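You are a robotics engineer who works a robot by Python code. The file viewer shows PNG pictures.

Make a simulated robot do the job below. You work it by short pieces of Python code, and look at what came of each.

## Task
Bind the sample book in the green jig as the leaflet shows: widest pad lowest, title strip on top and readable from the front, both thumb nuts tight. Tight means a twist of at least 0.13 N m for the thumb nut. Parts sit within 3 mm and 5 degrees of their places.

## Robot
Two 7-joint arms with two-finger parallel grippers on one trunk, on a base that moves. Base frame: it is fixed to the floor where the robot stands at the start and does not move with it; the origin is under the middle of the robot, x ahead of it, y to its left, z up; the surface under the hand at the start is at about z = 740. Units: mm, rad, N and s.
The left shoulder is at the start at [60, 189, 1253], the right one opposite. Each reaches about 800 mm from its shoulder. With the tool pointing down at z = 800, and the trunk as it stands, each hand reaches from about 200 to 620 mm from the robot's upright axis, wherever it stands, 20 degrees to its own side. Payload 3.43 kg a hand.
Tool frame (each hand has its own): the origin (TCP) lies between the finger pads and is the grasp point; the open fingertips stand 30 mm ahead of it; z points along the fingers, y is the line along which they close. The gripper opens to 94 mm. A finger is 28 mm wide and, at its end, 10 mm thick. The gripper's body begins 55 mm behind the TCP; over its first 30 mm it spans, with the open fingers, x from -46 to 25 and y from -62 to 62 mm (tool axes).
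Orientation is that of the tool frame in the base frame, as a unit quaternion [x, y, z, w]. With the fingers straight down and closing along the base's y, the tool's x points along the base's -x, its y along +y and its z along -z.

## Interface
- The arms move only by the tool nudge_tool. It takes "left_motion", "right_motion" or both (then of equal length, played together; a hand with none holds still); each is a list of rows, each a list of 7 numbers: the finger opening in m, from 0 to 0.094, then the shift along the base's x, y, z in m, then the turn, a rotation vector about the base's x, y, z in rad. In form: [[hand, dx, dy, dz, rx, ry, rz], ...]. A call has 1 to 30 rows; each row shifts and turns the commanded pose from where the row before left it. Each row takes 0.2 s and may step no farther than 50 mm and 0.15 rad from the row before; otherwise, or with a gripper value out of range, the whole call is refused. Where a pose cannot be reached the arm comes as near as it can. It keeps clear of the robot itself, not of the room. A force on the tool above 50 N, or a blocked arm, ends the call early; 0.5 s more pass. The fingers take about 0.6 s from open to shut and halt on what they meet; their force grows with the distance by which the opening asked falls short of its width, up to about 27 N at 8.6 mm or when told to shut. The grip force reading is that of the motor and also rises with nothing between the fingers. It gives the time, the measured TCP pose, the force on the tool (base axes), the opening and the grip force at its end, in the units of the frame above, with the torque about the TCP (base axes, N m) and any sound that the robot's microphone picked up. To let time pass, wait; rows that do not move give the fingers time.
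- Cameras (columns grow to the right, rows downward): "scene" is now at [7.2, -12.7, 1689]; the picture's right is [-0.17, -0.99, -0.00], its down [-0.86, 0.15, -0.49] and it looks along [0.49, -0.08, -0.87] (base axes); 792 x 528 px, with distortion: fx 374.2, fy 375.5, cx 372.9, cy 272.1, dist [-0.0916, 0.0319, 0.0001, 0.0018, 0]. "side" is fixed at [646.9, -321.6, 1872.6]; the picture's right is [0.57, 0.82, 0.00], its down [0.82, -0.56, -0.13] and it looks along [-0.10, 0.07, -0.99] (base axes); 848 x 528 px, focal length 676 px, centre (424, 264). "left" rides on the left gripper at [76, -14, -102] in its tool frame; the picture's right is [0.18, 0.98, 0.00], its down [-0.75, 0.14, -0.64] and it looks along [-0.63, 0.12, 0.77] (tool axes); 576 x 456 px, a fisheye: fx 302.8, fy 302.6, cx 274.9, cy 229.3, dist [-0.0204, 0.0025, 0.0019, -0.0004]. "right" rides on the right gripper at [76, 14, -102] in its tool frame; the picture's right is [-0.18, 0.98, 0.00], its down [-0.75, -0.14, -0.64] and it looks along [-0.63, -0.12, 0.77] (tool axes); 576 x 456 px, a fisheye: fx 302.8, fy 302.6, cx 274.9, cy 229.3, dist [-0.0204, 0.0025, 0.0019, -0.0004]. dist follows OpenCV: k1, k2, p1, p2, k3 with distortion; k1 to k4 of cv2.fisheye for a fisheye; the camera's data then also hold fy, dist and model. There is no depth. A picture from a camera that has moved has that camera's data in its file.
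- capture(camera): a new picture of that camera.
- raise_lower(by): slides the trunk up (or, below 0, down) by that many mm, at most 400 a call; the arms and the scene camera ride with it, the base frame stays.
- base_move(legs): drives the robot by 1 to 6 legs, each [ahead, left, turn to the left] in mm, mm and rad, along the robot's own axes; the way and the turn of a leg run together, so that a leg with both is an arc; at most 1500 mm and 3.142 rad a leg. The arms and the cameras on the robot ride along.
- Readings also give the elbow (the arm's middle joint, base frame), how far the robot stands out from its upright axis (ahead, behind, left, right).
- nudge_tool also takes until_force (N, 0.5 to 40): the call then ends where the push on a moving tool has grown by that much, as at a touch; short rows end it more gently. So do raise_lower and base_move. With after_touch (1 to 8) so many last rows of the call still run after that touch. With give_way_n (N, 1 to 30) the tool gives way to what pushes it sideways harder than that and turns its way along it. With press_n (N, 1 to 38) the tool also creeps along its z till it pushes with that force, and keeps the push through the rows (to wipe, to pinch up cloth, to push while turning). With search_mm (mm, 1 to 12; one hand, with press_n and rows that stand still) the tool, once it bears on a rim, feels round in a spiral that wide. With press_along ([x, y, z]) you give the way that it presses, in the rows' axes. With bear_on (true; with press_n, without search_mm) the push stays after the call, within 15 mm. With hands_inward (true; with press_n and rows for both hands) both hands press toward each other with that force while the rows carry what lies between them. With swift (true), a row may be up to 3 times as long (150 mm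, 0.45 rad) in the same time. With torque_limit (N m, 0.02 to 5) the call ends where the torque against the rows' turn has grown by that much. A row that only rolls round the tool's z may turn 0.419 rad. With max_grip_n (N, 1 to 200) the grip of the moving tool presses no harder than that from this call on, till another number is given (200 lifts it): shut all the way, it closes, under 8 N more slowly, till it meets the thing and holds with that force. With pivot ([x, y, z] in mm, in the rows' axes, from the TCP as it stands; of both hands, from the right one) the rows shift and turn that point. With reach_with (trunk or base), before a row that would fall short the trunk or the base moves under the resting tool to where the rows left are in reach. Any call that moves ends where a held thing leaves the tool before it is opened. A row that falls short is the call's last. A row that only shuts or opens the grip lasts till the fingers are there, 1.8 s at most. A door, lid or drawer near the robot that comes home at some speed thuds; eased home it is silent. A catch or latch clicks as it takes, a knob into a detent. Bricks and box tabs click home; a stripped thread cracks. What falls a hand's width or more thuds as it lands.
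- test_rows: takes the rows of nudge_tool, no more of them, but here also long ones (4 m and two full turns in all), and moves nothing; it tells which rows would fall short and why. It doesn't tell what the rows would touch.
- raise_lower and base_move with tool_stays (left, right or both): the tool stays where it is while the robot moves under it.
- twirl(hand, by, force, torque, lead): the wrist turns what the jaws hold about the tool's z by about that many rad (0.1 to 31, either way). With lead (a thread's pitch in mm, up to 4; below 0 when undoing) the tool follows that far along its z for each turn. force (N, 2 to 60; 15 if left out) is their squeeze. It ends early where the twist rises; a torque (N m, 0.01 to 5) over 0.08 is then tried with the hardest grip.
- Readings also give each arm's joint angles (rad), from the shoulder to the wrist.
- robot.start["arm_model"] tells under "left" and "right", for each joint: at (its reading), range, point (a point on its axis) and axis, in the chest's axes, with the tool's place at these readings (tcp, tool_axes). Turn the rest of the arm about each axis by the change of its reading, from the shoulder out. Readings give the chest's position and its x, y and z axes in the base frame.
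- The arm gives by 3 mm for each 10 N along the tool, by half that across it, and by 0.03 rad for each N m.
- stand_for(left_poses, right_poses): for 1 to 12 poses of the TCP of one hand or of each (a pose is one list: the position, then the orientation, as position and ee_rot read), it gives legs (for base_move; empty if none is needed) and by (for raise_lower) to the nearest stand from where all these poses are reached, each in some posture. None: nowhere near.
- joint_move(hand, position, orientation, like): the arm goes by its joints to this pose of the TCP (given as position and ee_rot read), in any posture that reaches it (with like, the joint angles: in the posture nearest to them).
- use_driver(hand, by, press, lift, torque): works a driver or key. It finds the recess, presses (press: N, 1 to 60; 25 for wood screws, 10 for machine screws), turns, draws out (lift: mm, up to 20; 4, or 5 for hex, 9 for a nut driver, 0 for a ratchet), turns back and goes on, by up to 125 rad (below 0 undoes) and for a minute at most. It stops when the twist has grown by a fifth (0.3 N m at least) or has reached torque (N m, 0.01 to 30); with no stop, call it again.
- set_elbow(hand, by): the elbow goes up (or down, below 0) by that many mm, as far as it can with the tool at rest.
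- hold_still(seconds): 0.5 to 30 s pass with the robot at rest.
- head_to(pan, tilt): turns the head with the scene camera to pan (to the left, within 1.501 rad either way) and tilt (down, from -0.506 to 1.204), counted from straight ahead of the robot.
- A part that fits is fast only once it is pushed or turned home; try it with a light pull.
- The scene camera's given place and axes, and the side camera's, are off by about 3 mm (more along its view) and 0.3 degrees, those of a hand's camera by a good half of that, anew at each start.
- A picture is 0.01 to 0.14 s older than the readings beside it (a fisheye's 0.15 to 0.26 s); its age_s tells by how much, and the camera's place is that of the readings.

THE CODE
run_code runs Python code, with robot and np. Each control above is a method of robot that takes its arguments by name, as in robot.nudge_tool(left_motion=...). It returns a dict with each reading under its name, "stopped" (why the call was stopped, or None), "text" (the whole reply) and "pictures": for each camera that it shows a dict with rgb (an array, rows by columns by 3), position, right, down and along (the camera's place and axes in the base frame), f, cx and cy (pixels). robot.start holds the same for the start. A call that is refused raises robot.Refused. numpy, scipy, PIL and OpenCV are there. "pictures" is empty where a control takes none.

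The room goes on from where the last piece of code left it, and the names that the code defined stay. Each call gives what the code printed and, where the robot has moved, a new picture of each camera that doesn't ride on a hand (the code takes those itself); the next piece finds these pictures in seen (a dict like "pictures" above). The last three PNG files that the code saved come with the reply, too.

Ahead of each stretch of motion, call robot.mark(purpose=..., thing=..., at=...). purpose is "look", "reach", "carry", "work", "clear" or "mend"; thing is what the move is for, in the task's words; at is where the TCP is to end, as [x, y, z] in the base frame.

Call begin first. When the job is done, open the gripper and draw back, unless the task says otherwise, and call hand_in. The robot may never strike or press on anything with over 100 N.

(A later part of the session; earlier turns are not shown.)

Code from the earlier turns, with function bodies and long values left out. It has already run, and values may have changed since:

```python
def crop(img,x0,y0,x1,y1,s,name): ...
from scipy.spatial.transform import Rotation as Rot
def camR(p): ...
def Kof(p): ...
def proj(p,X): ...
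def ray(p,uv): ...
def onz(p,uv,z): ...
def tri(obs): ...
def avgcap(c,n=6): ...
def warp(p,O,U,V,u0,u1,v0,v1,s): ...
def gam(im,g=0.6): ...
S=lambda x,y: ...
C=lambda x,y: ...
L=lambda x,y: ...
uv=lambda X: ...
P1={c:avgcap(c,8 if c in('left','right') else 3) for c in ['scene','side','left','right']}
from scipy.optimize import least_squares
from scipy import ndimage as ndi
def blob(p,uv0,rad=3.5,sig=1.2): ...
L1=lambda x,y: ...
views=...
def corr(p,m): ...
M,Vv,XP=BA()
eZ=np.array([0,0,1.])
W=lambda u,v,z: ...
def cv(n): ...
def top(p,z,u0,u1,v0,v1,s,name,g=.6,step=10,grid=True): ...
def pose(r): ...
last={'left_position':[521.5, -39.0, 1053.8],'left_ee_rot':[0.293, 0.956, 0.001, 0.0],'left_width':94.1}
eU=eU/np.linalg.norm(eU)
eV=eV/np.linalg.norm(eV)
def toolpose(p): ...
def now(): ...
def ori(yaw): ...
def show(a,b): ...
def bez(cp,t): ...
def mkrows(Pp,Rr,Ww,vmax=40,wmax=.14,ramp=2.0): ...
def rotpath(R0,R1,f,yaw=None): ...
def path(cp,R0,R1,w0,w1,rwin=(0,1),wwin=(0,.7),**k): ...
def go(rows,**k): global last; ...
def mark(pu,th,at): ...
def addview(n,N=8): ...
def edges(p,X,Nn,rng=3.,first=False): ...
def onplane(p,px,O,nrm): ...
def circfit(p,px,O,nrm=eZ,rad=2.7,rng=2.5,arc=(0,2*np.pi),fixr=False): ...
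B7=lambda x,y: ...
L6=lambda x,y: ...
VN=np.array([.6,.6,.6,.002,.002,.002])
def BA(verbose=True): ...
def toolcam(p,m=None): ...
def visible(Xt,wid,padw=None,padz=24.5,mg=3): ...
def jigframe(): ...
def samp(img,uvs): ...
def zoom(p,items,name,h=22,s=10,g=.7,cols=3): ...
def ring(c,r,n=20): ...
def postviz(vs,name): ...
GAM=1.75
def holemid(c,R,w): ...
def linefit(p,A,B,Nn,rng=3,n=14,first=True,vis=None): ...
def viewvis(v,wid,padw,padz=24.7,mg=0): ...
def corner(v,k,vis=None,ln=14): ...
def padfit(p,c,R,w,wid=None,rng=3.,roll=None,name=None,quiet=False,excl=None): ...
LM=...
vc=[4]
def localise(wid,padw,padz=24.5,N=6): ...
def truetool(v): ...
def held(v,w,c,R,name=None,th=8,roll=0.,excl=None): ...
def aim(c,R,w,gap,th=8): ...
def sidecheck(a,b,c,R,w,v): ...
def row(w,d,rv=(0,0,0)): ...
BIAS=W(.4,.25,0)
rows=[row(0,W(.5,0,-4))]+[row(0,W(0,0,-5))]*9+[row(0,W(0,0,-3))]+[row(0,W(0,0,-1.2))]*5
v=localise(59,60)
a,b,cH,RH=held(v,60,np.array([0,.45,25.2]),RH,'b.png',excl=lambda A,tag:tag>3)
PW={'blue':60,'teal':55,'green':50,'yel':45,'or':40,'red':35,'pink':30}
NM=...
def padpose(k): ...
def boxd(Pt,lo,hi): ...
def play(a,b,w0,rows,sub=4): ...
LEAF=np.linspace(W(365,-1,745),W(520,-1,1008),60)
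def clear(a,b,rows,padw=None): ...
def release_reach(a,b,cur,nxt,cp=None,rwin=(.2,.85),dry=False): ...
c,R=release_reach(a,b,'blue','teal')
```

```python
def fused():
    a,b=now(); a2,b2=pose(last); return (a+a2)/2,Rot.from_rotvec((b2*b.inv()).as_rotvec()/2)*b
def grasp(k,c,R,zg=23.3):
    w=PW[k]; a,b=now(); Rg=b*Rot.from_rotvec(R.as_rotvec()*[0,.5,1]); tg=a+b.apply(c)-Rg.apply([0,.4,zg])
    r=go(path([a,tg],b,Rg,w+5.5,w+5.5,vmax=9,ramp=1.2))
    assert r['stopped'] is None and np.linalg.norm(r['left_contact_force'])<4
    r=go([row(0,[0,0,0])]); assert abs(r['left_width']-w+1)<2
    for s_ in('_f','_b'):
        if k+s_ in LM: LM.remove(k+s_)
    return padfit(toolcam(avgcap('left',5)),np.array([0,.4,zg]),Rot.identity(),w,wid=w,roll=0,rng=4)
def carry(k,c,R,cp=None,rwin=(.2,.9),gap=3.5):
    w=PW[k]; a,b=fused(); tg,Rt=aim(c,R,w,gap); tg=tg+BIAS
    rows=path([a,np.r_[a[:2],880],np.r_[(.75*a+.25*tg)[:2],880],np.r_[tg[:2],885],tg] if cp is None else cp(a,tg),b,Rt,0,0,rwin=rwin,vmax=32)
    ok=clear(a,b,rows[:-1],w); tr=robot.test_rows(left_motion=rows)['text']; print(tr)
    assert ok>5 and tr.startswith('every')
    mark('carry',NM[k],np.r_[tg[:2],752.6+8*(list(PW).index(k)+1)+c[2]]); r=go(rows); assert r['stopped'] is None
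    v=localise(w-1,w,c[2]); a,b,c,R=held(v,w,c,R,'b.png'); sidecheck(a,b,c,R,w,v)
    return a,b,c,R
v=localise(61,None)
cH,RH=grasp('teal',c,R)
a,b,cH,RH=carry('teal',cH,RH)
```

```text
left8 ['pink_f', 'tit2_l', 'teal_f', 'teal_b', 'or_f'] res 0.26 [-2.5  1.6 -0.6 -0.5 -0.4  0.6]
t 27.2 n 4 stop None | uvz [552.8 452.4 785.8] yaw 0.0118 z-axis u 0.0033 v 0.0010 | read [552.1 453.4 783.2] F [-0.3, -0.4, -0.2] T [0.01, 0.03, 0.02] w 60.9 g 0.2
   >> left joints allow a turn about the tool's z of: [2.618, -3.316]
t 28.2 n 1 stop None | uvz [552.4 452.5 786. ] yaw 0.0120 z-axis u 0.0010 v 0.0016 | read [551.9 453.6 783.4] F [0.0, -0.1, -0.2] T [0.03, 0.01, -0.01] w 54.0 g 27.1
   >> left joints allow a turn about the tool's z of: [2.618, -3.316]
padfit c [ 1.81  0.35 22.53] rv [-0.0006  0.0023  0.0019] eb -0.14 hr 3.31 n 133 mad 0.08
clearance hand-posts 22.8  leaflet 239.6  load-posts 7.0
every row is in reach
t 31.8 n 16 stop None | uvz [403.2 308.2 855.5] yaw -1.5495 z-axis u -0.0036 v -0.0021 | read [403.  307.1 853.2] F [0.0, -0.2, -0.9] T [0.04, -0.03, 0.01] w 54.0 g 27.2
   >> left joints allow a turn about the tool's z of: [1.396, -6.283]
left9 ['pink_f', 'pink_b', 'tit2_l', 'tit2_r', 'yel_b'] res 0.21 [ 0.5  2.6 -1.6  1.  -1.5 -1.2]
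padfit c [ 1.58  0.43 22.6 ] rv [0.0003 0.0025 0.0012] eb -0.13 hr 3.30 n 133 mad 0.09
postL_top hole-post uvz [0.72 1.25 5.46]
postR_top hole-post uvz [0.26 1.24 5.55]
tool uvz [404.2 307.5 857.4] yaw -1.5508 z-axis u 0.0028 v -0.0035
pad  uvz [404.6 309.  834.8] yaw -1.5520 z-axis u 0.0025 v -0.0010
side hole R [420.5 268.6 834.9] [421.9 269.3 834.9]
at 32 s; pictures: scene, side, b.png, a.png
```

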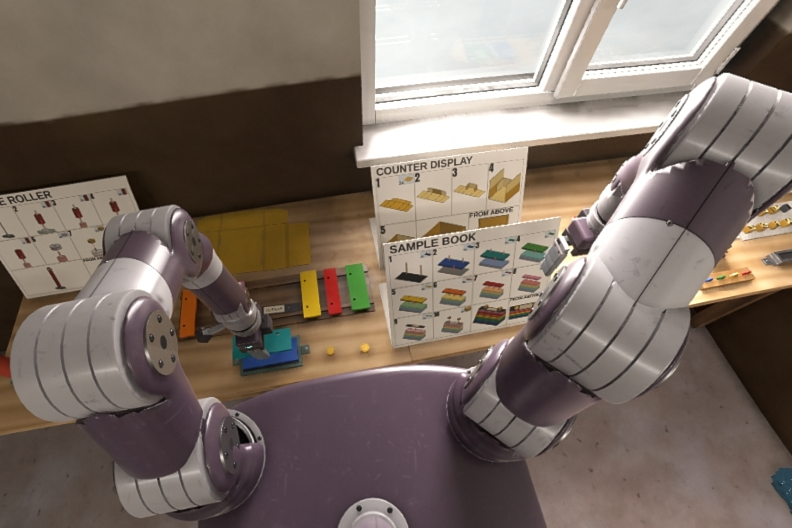

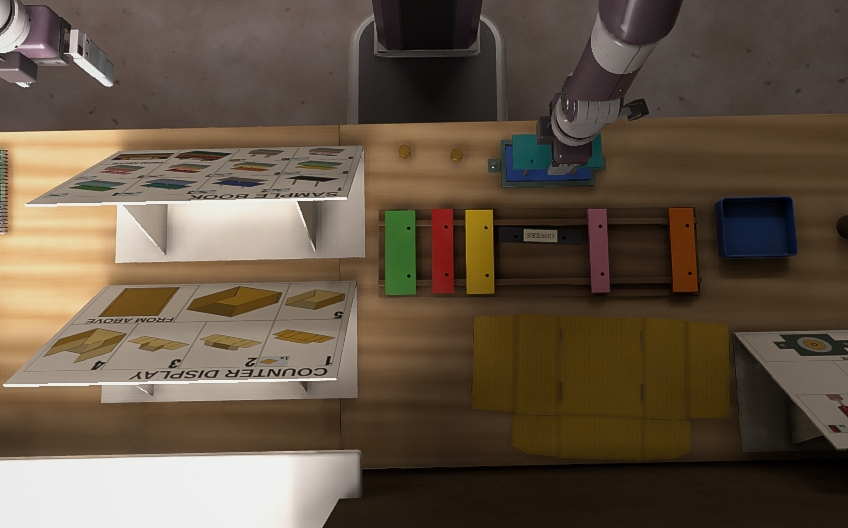

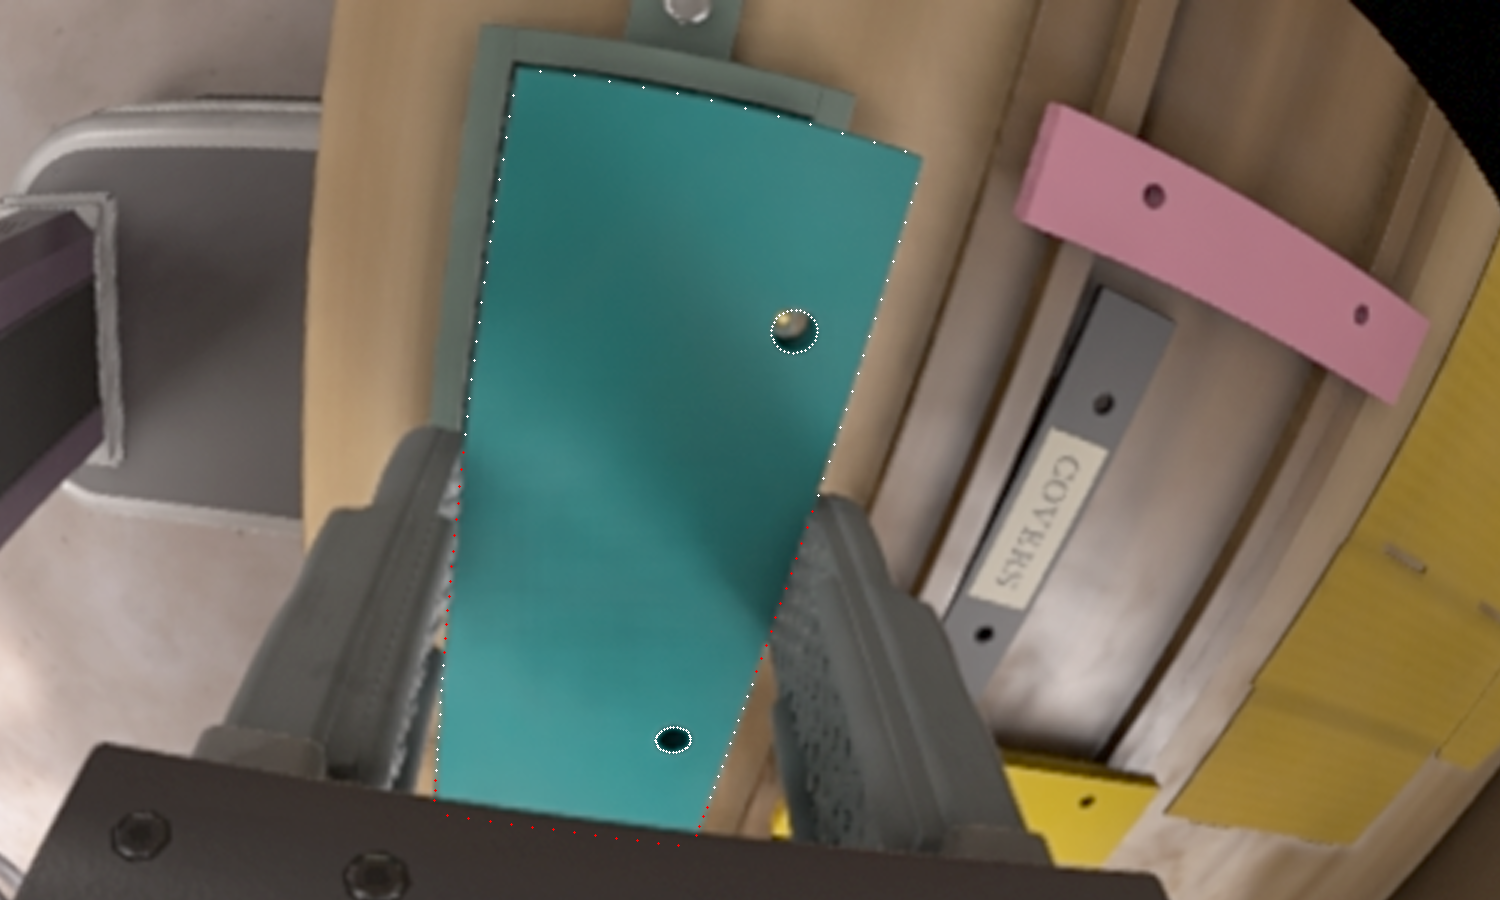

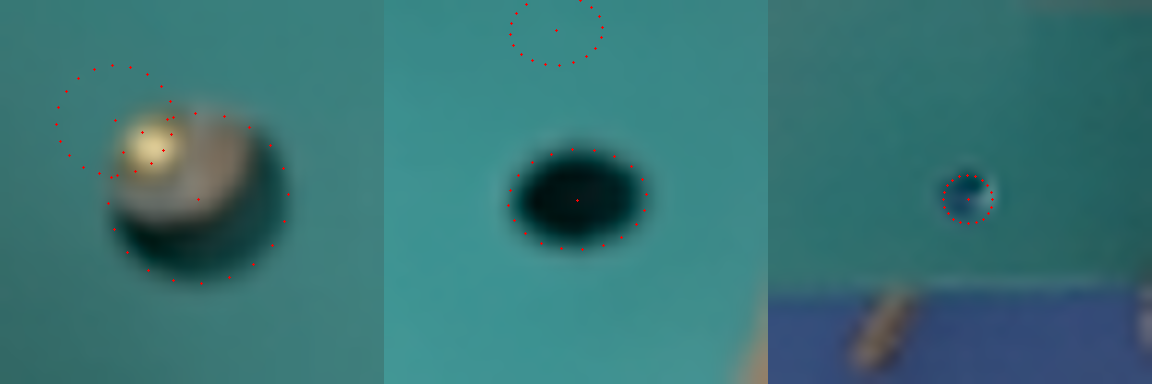

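```python
J,RJ=jigframe(); jx,jy,_=RJ.as_matrix().T
PATCH={}
p4=cv('left4')
for n_,px,z,h in[('jo_fl',(577,24),752.5,6),('jo_bl',(886,82),752.5,6),('tab_f',(698,38),752.5,5.5),('tab_b',(783,54),752.5,5.5),('cb1',(1143,680),744,14),('cb2',(1215,575),744,14),('slot1',(1342,467),744,18),('slot2',(1416,514),744,18),('cb3',(1369,631),744,18)]:
    PATCH[n_]=(onz(p4,L1(*px),z),h,'left5')
def patchobs(p,k):
    X,h,ref=PATCH[k]; g=np.linspace(-h,h,21); G=X+g[:,None,None]*eU+g[None,:,None]*eV
    wgt=np.exp(-(g[:,None]**2+g[None,:]**2)/(2*(.7*h)**2))[...,None]
    A=samp(cv(ref)['rgb'],proj(cv(ref),G))
    lut=128*(np.arange(256)/128.)**GAM; im=lut[p['rgb']].astype(np.float32)
    def B(x):
        m=proj(p,G+x[0]*eU+x[1]*eV); return np.stack([ndi.map_coordinates(im[...,c],[m[...,1],m[...,0]],order=1,mode='nearest') for c in range(3)],-1)
    def f(x):
        b_=B(x); gn=(A*b_*wgt).sum((0,1))/(b_*b_*wgt).sum((0,1)); return ((b_*gn*(1+x[2]*g[:,None,None]/h+x[3]*g[None,:,None]/h)-A)*wgt).ravel()
    s=least_squares(f,[0,0,0,0],diff_step=None,x_scale=[1,1,.1,.1],jac='3-point')
    return proj(p,X+s.x[0]*eU+s.x[1]*eV),s.x[:2],np.std(s.fun)/np.std((A-A.mean((0,1)))*wgt)
def relocalise(v,wid,padw,padz=24.5,verbose=False,block=None):
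    sc=VN*[2,2,2,1.3,1.3,2]
    for it in range(2):
        vis=viewvis(v,wid,padw,padz,mg=0); p=cv(v); ob=[]
        for k in LM:
            if not vis(ring(XP[k],4.5,6)).all(): continue
            try: q,c,rad,sd=circfit(p,proj(p,XP[k]),XP[k],rad=3.25,rng=3.5 if it==0 else 1.75)
            except Exception as e: continue
            if abs(rad-3.27)<.3 and sd<.25: ob.append((k,XP[k],q,.15))
        for k,(X,h,ref) in PATCH.items():
            if not vis(ring(X,h*.8,8)).all() or (block and k in block): continue
            q,d,e=patchobs(p,k)
            if verbose and it: print(k,d.round(2),round(e,2))
            if e<.55 and np.abs(d).max()<h: ob.append((k,X,q,.25))
        Xs=np.array([o[1] for o in ob]); qs=np.array([o[2] for o in ob]); sg=np.array([o[3] for o in ob])[:,None]
        def f(x): return np.r_[x,((proj(corr(views[v][1],M['left']+x*sc),Xs)-qs)/sg).ravel()]
        s=least_squares(f,np.zeros(6),loss='soft_l1',f_scale=2); Vv[v]=s.x*sc
    print(v,{o[0]:round(float(e),1) for o,e in zip(ob,np.abs(s.fun[6:].reshape(-1,2)*sg).max(1))},s.x.round(1))
def localise(wid,padw,padz=24.5,N=6):
    vc[0]+=1; v=f'left{vc[0]}'; addview(v,N); relocalise(v,wid,padw,padz); return v
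relocalise('left9',54,55,22.6,True)
a,b,cH,RH=held('left9',55,cH,RH)
```

```text
jo_bl [-0.15 -0.  ] 0.15
tab_f [ 0.15 -0.08] 0.21
tab_b [ 0.23 -0.07] 0.19
cb1 [-0.24  0.05] 0.1
cb2 [0.05 0.04] 0.13
slot1 [0.19 0.13] 0.11
cb3 [0.07 0.45] 0.18
left9 {'pink_f': 0.1, 'pink_b': 0.1, 'tit2_l': 0.0, 'tit2_r': 0.2, 'yel_b': 0.2, 'jo_bl': 0.2, 'tab_f': 0.2, 'tab_b': 0.3, 'cb1': 0.1, 'cb2': 0.0, 'slot1': 0.1, 'cb3': 0.2} [ 0.4  2.  -1.4  0.3 -0.6 -0.7]
padfit c [ 1.58  0.43 22.6 ] rv [0.0003 0.0025 0.0012] eb -0.13 hr 3.30 n 133 mad 0.09
postL_top hole-post uvz [0.51 1.25 6.47]
postR_top hole-post uvz [0.08 1.24 6.46]
tool uvz [404.1 307.5 858.4] yaw -1.5506 z-axis u -0.0005 v -0.0023
pad  uvz [404.5 309.  835.8] yaw -1.5518 z-axis u -0.0008 v 0.0001
at 32 s; pictures: none, as the robot has not moved
```

```python
def insert(k,a,b,c,R,th=8,seat=None,F=3.5):
    w=PW[k]; tg,Rt=aim(c,R,w,1.8,th); tg=tg+BIAS
    if tg[2]>a[2]-.5: tg[2]=a[2]-.5
    seat=752.6+8*list(PW).index(k) if seat is None else seat
    d=tg-a; rv=(Rt*b.inv()).as_rotvec()
    rows=[row(0,d*[.7,.7,.5],rv*.7),row(0,d*[.3,.3,.5],rv*.3)]+[row(0,-1.3*eZ)]*4+[row(0,-2.5*eZ)]
    rem=tg[2]-7.7-(seat+th+c[2])-2.5
    if rem>0: n=int(np.ceil(rem/5)); rows+=[row(0,-rem/n*eZ)]*n
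    rows+=[row(0,-1.2*eZ)]*5
    r=go(rows,until_force=F)
    vc[0]+=1; v=f'left{vc[0]}'; addview(v,5); relocalise(v,w-1,w,c[2],block=['jo_fl','jo_bl','tab_f','tab_b'])
    a,b,c,R=held(v,w,c,R,'b.png',th=th,excl=lambda A,tag:tag>3)
    print('top expected',seat+th)
    return a,b,c,R
a,b,cH,RH=insert('teal',a,b,cH,RH)
```

```text
t 34.1 n 23 stop stopped in row 9 (left hand): the force on the tool changed by as much as was asked; the commanded pose now lies on the row's line, as far along as the tool got | uvz [404.1 303.9 842.1] yaw -1.5364 z-axis u -0.0033 v -0.0042 | read [403.5 304.8 840.6] F [1.1, 0.2, -0.7] T [0.06, 0.0, 0.0] w 54.0 g 27.3
   >> left joints allow a turn about the tool's z of: [1.396, -6.283]
   >> stopped in row 9 (left hand): the force on the tool changed by as much as was asked; the commanded pose now lies on the row's line, as far along as the tool got
left10 {'pink_f': 0.0, 'pink_b': 0.1, 'tit2_l': 0.0, 'tit2_r': 0.1, 'yel_b': 0.1, 'cb2': 0.1, 'slot1': 0.0, 'cb3': 0.1} [-0.2 -0.5 -0.2 -0.4  0.3 -0.8]
padfit c [ 1.34  0.43 22.36] rv [-0.      0.0019  0.0006] eb -0.10 hr 3.27 n 68 mad 0.10
postL_top hole-post uvz [ -0.43  -1.79 -10.  ]
postR_top hole-post uvz [ 0.07 -1.78 -9.91]
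tool uvz [403.7 304.5 841.8] yaw -1.5395 z-axis u -0.0020 v -0.0030
pad  uvz [404.  305.8 819.4] yaw -1.5401 z-axis u -0.0021 v -0.0011
top expected 768.6
at 34 s; pictures: scene, side, b.png
```

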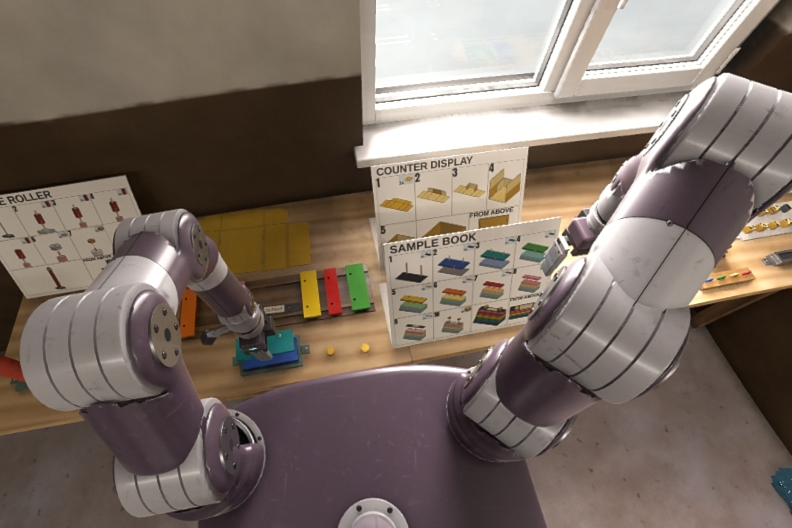

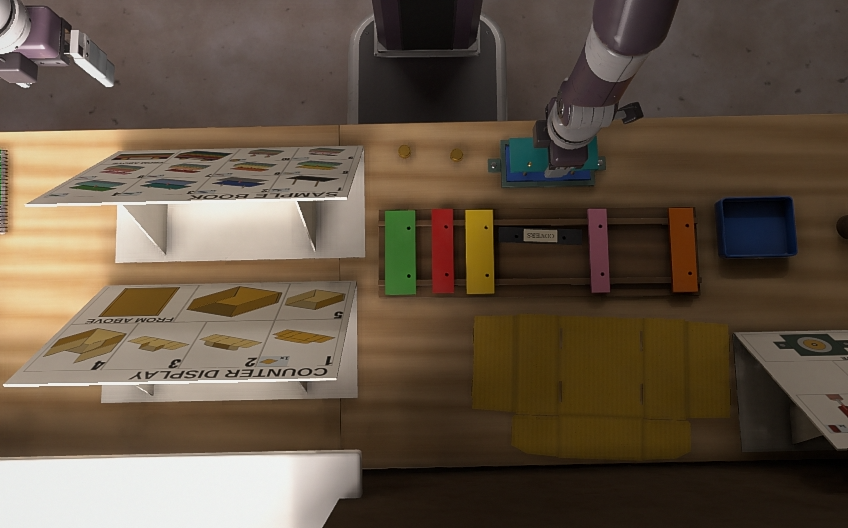

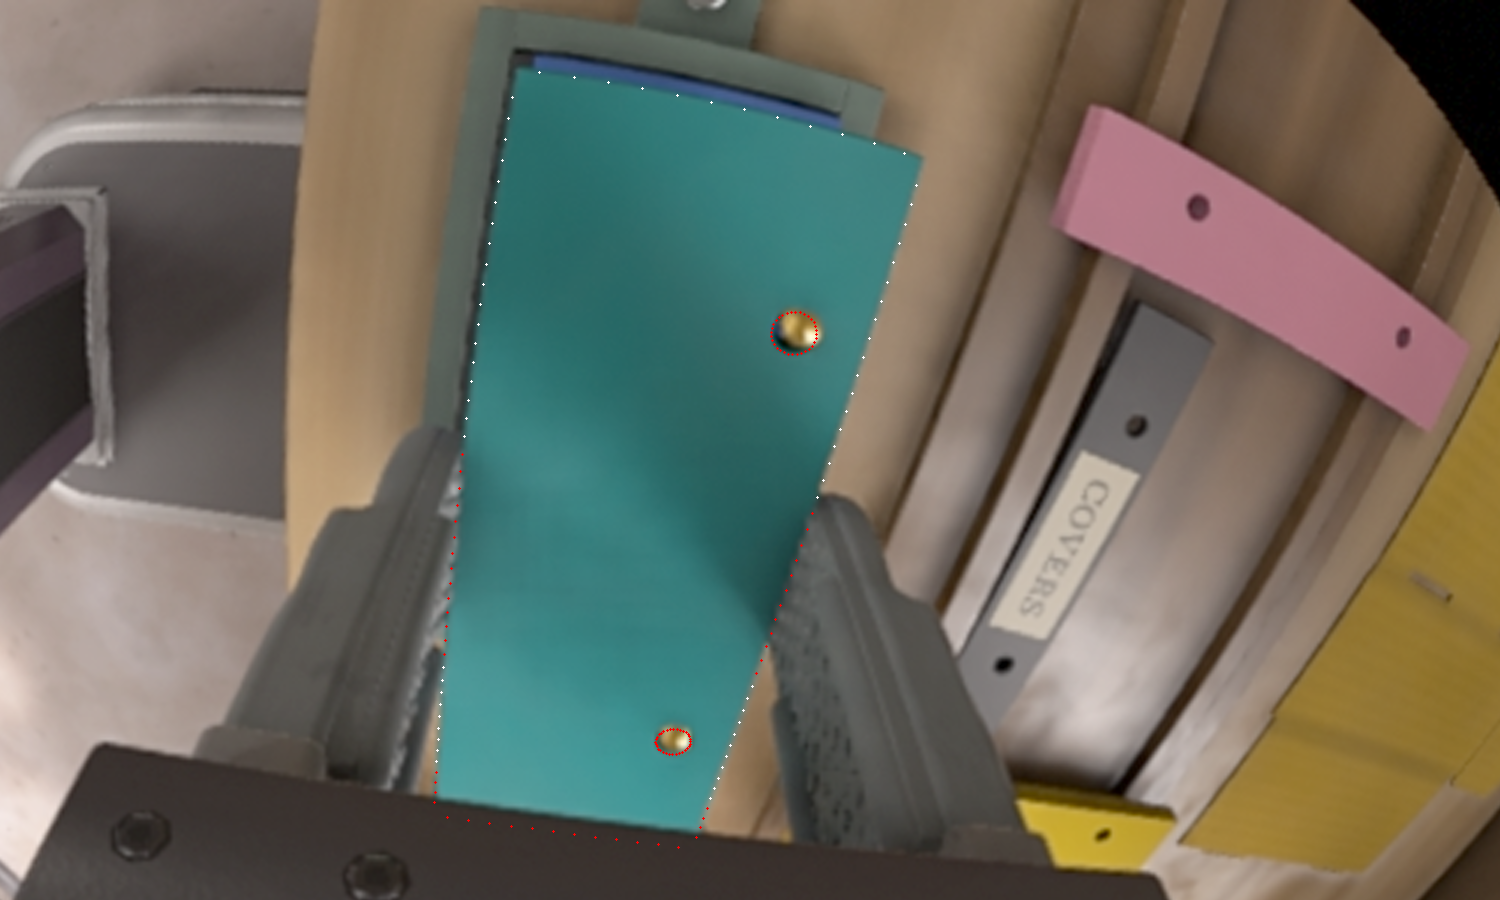

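```python
def slide(k,a,b,c,R,th=8,seat=None,F=5,gain=.6):
    w=PW[k]; tg,Rt=aim(c,R,w,0,th); d=(tg+BIAS-a)*[gain,gain,0]; rv=(Rt*b.inv()).as_rotvec()*[0,0,gain*.8]
    seat=752.6+8*list(PW).index(k) if seat is None else seat
    rem=a[2]-(seat+th+c[2])-2.5-2; rows=[row(0,d-2*eZ,rv)]
    if rem>0: n=int(np.ceil(rem/5)); rows+=[row(0,-rem/n*eZ)]*n
    rows+=[row(0,-1.2*eZ)]*4
    r=go(rows,until_force=F)
    vc[0]+=1; v=f'left{vc[0]}'; addview(v,5); relocalise(v,w-1,w,c[2],block=['jo_fl','jo_bl','tab_f','tab_b'])
    a,b,c,R=held(v,w,c,R,'b.png',th=th,excl=lambda A,tag:tag>3)
    print('top expected',seat+th)
    return a,b,c,R
a,b,cH,RH=slide('teal',a,b,cH,RH)
```

```text
t 37.9 n 15 stop stopped in row 15 (left hand): the force on the tool changed by as much as was asked; the commanded pose now lies on the row's line, as far along as the tool got | uvz [403.9 305.6 790.5] yaw -1.5400 z-axis u -0.0030 v -0.0044 | read [403.4 305.5 789.2] F [0.2, -0.7, 0.2] T [0.02, 0.0, 0.01] w 54.0 g 26.8
   >> left joints allow a turn about the tool's z of: [4.189, -6.283]
   >> stopped in row 15 (left hand): the force on the tool changed by as much as was asked; the commanded pose now lies on the row's line, as far along as the tool got
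left11 {'pink_f': 0.0, 'tit2_l': 0.1, 'tit2_r': 0.0, 'cb2': 0.2} [-0.4 -0.4  0.3 -0.2 -0.5 -0.5]
padfit c [ 1.58  0.49 22.5 ] rv [-0.      0.0059 -0.0011] eb -0.10 hr 3.27 n 68 mad 0.12
postL_top hole-post uvz [ -0.44  -0.32 -61.88]
postR_top hole-post uvz [  0.09  -0.31 -62.07]
tool uvz [403.6 305.7 789.9] yaw -1.5408 z-axis u -0.0009 v -0.0034
pad  uvz [404.  307.2 767.4] yaw -1.5398 z-axis u -0.0011 v 0.0025
top expected 768.6
at 38 s; pictures: scene, side, b.png
```

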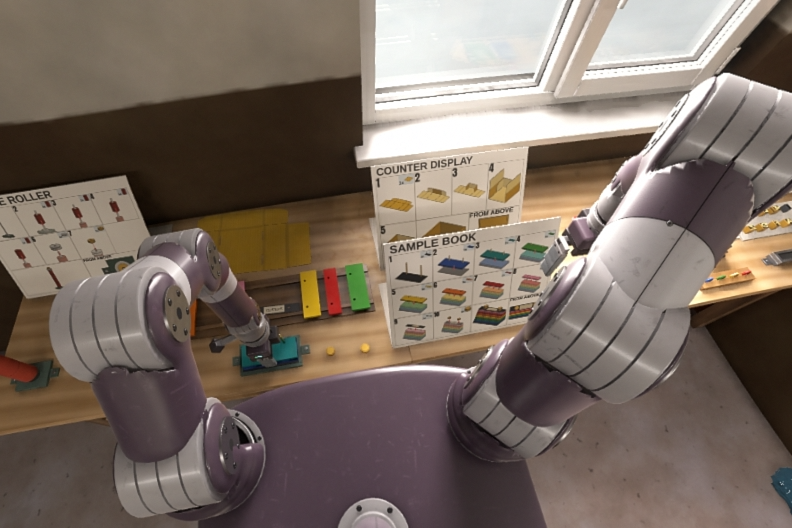

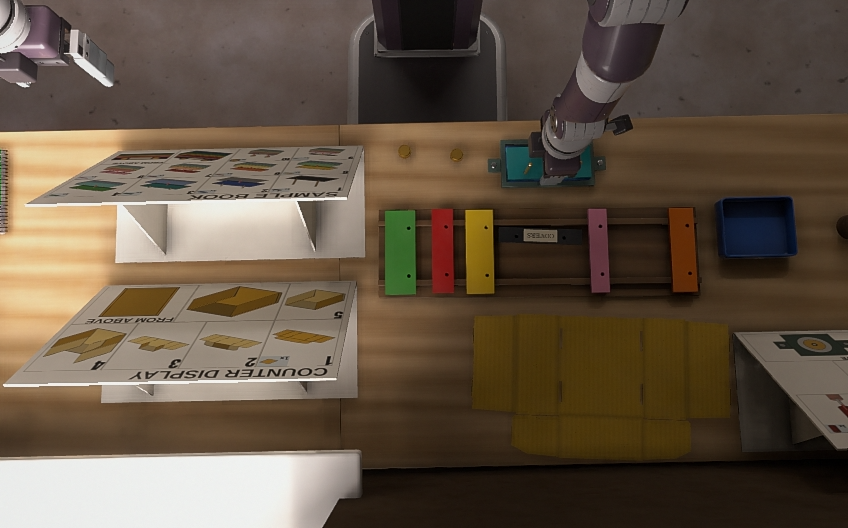

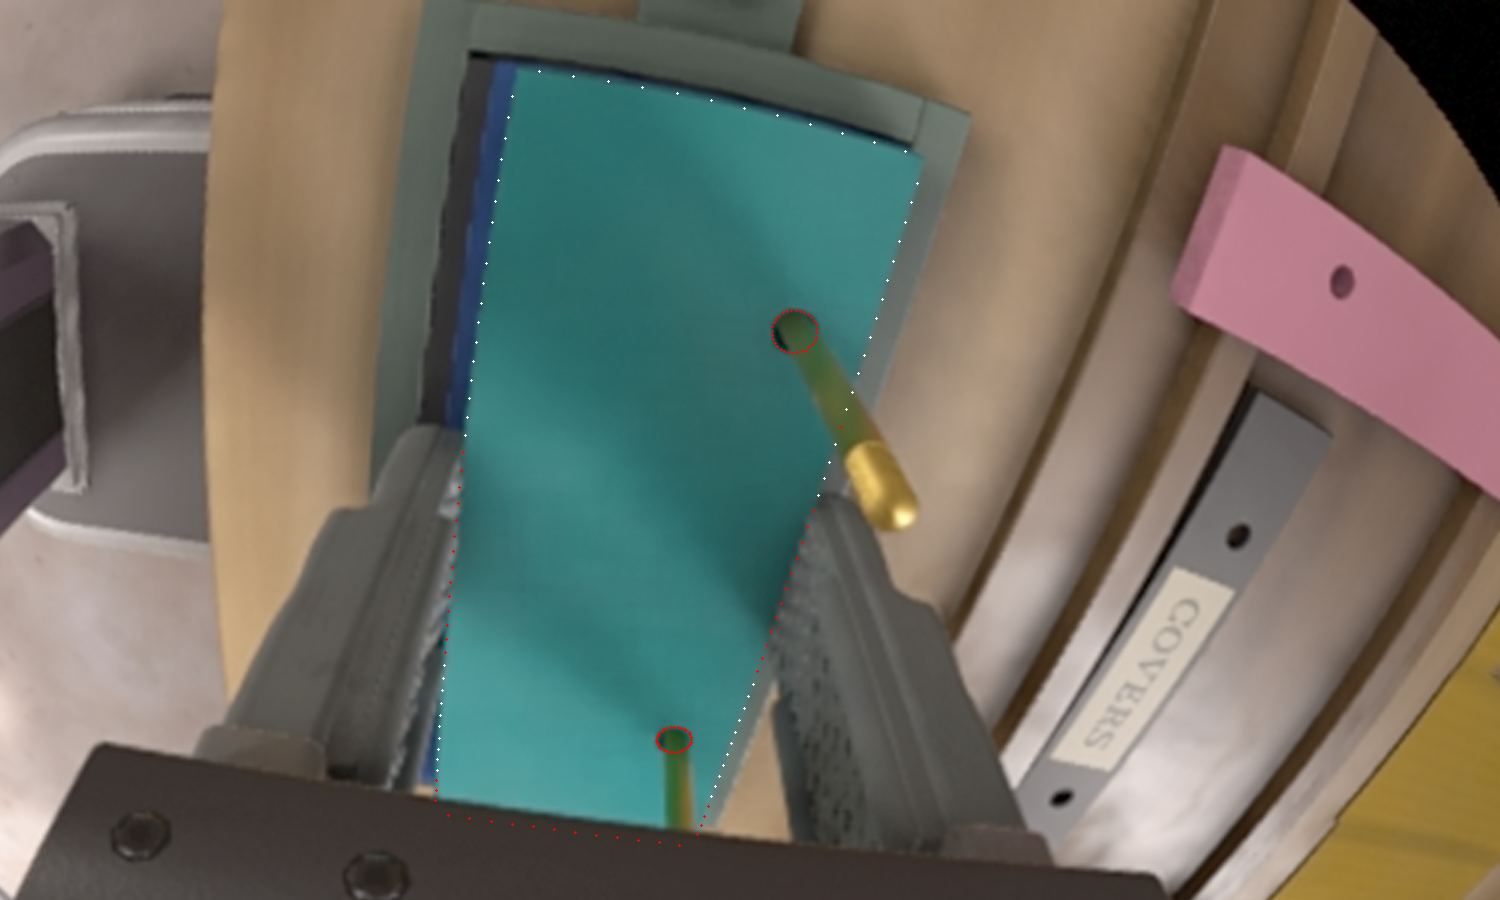

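```python
crop(P1['scene']['rgb'],370,230,410,360,9,'a.png'); crop(P1['side']['rgb'],325,135,385,210,12,'c.png')
print([ (uv(x[0]),x[1]) for x in [tri([(cv('scene0'),np.array([468.1,240.9])),(cv('side0'),np.array([347,197.5])),(cv('scene1'),np.array([382.5,244]))]),
 tri([(cv('left1'),L1(241,20)),(cv('side0'),np.array([363,145.5])),(cv('left3'),L1(122,602))])]])
cpG=lambda a,pre:[a,np.r_[a[:2],895],W(530,200,900),pre+W(0,10,60),pre]
release_reach(a,b,'teal','green',cp=cpG,rwin=(.2,.7),dry=True)
print(last['left_joint angles'],uv(np.array(last['left_elbow'])))
```

```text
[(array([ 519.2,   -1.5, 1006.6]), [array([-0.4, -0.4]), array([-1. ,  0.1]), array([-0. ,  0.4])]), (array([369.5,  -4.6, 744.8]), [array([-0.2, -0.1]), array([0.2, 0.5]), array([-0.3, -0.2])])]
clearance hand-posts 15.1  leaflet 24.9  load-posts 999.0
every row is in reach
[0.038, 0.724, 1.328, 1.054, 0.075, 0.037, -1.658] [ 357.   303.6 1267.6]
at 38 s; pictures: scene, side, a.png, c.png
```

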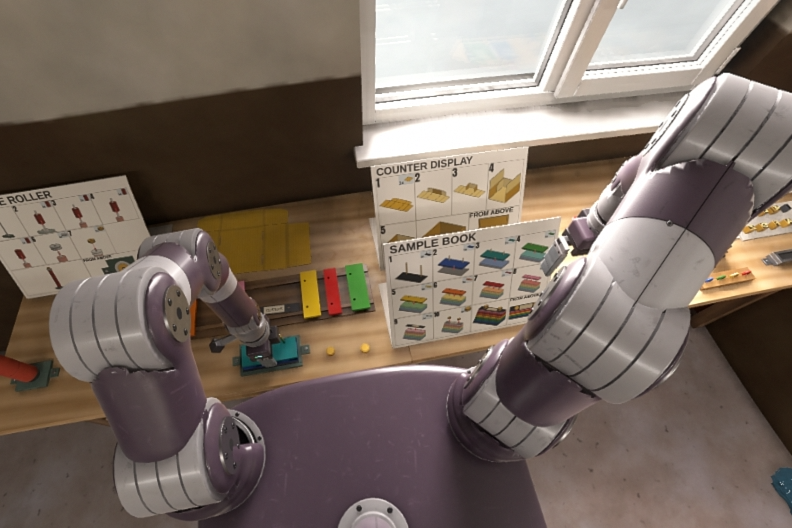

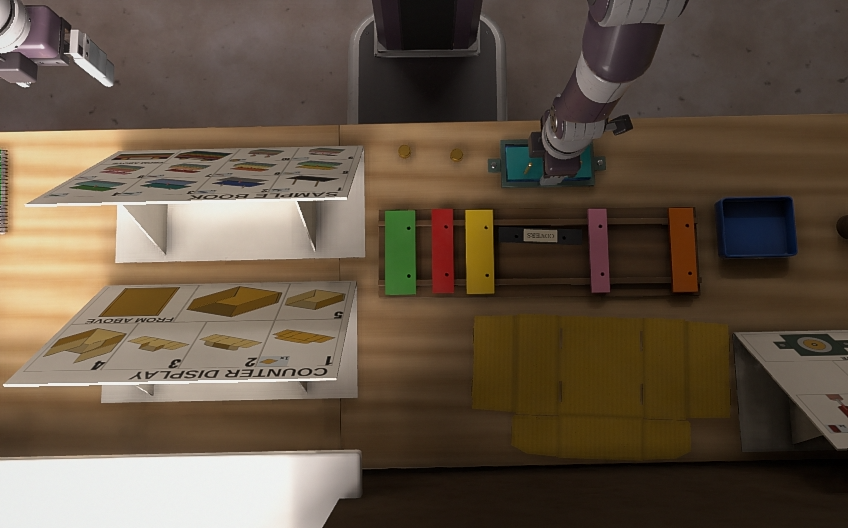

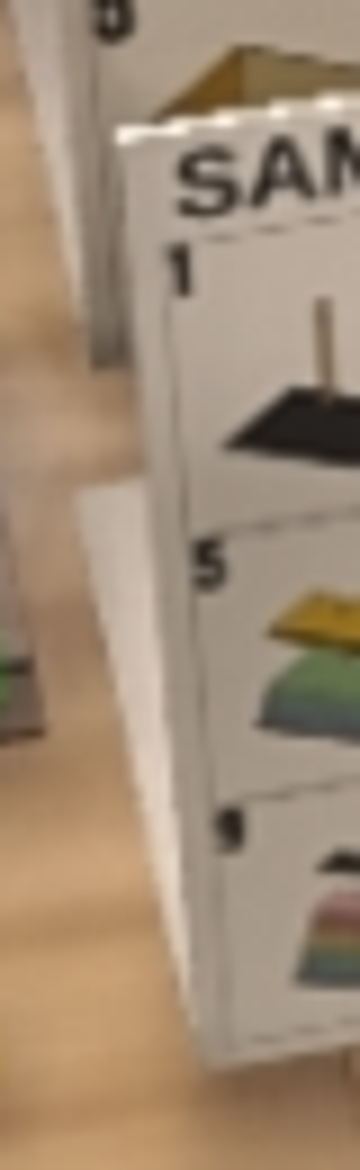

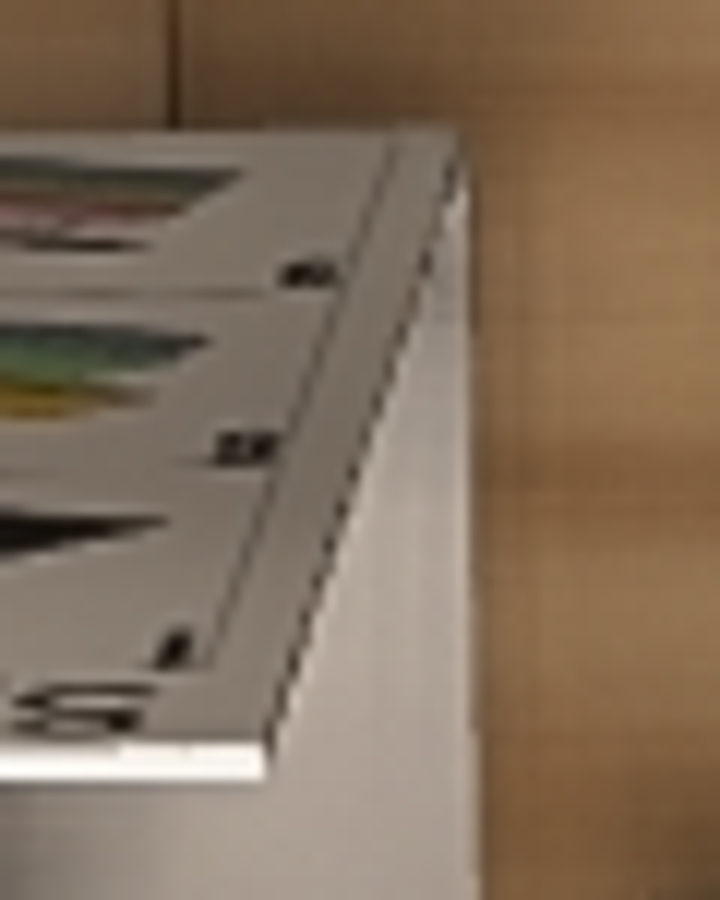

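```python
c,R=release_reach(a,b,'teal','green',cp=cpG,rwin=(.2,.7))
print(last['left_joint angles'],uv(np.array(last['left_elbow'])))
```

```text
clearance hand-posts 15.1  leaflet 24.9  load-posts 999.0
every row is in reach
t 38.4 n 1 stop None | uvz [403.8 306.3 789.9] yaw -1.5402 z-axis u -0.0040 v -0.0040 | read [404.4 306.9 788.5] F [-0.7, -0.2, 0.5] T [0.04, -0.01, -0.01] w 62.1 g 0.0
   >> left joints allow a turn about the tool's z of: [4.189, -6.283]
t 42.7 n 18 stop None | uvz [554.   60.7 807.6] yaw 0.0041 z-axis u 0.0011 v 0.0008 | read [553.6  61.1 807.5] F [0.4, 0.1, -0.2] T [-0.01, -0.01, -0.02] w 56.1 g 0.1
   >> left joints allow a turn about the tool's z of: [3.491, -2.443]
padfit c [-0.8  -1.89 46.11] rv [-0.0003  0.0034 -0.0056] eb -0.11 hr 3.37 n 178 mad 0.10
[-0.508, 1.299, 0.604, 0.595, 0.0, 0.644, 0.506] [ 385.6  153.8 1208.3]
at 43 s; pictures: scene, side, b.png
```

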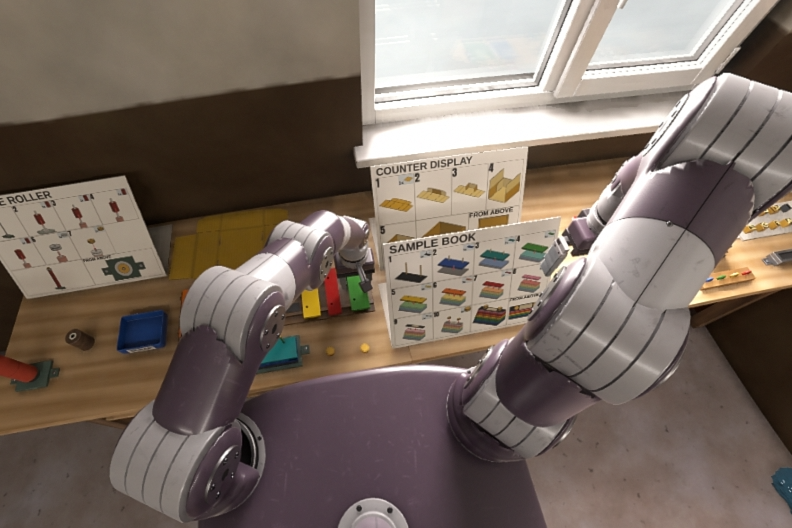

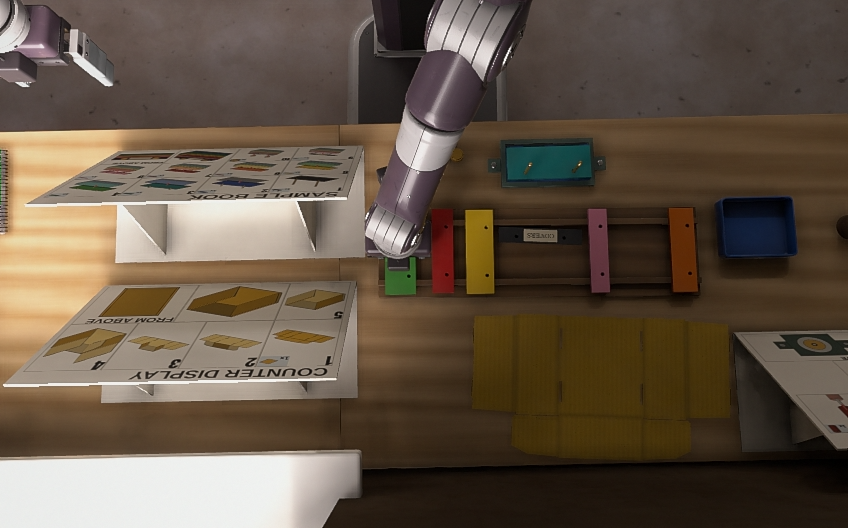

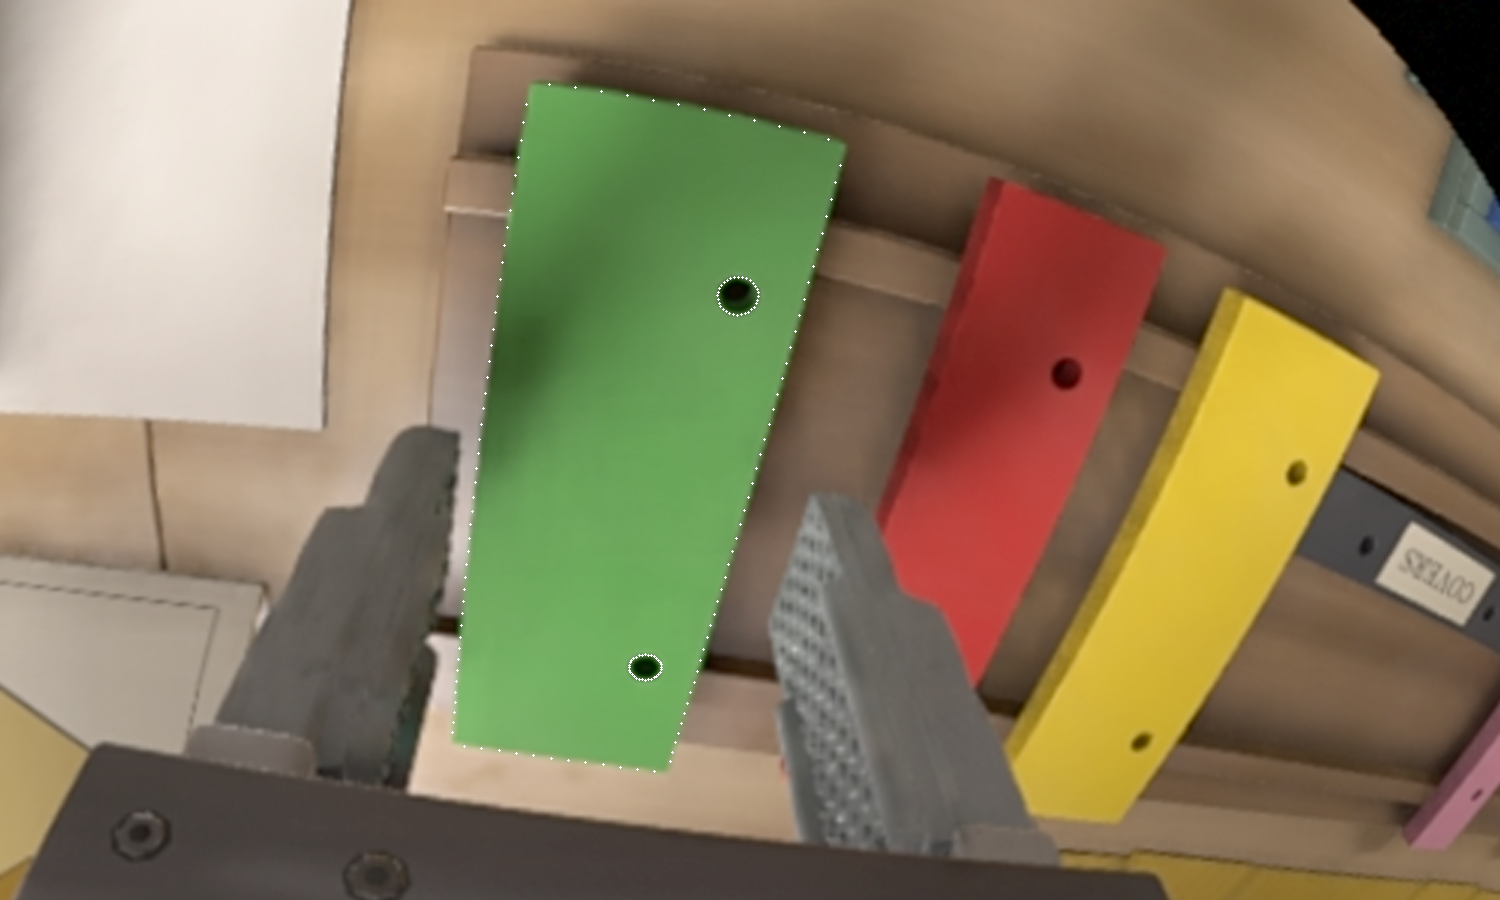

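```python
cH,RH=grasp('green',c,R)
a,b,cH,RH=carry('green',cH,RH,cp=lambda a,tg:[a,np.r_[a[:2],860],np.r_[(.6*a+.4*tg)[:2],885],np.r_[tg[:2],890],tg],rwin=(.27,.88),gap=4)
```

```text
t 44.1 n 4 stop None | uvz [555.9  58.1 785.2] yaw 0.0114 z-axis u -0.0006 v 0.0014 | read [555.4  59.4 784.3] F [-1.0, -0.3, 0.5] T [0.03, -0.03, -0.01] w 56.1 g 0.1
   >> left joints allow a turn about the tool's z of: [3.491, -2.443]
t 45.0 n 1 stop None | uvz [555.9  58.8 785.6] yaw 0.0120 z-axis u 0.0022 v 0.0030 | read [555.3  59.6 784.3] F [0.0, -0.2, 0.8] T [0.02, 0.06, 0.01] w 48.7 g 27.0
   >> left joints allow a turn about the tool's z of: [3.491, -2.443]
padfit c [ 0.84  0.35 22.58] rv [-0.0001 -0.0072  0.0024] eb 0.03 hr 3.32 n 128 mad 0.10
clearance hand-posts 25.3  leaflet 23.7  load-posts 7.6
every row is in reach
t 48.8 n 17 stop None | uvz [407.6 306.9 855.7] yaw -1.5516 z-axis u -0.0051 v 0.0057 | read [406.5 306.2 856.1] F [0.3, 0.4, -0.1] T [-0.01, 0.0, 0.0] w 48.7 g 27.4
   >> left joints allow a turn about the tool's z of: [4.189, -4.538]
left12 {'pink_f': 0.1, 'pink_b': 0.1, 'tit2_l': 0.1, 'tit2_r': 0.1, 'yel_b': 0.1, 'jo_bl': 0.1, 'tab_b': 0.1, 'cb1': 0.0, 'cb2': 0.1, 'slot1': 0.1, 'cb3': 0.2} [-0.5  2.1 -0.9  0.8  0.6 -0.4]
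padfit c [ 0.81  0.47 22.37] rv [ 0.      0.0012 -0.0009] eb -0.14 hr 3.30 n 129 mad 0.13
postL_top hole-post uvz [ 1.04 -1.52  6.69]
postR_top hole-post uvz [ 0.51 -1.53  6.32]
tool uvz [407.1 305.4 858.3] yaw -1.5538 z-axis u -0.0049 v 0.0035
pad  uvz [407.5 306.3 835.9] yaw -1.5529 z-axis u -0.0050 v 0.0047
side hole R [423.2 267.2 835.7] [422.2 266.5 835.7]
at 49 s; pictures: scene, side, b.png, a.png
```

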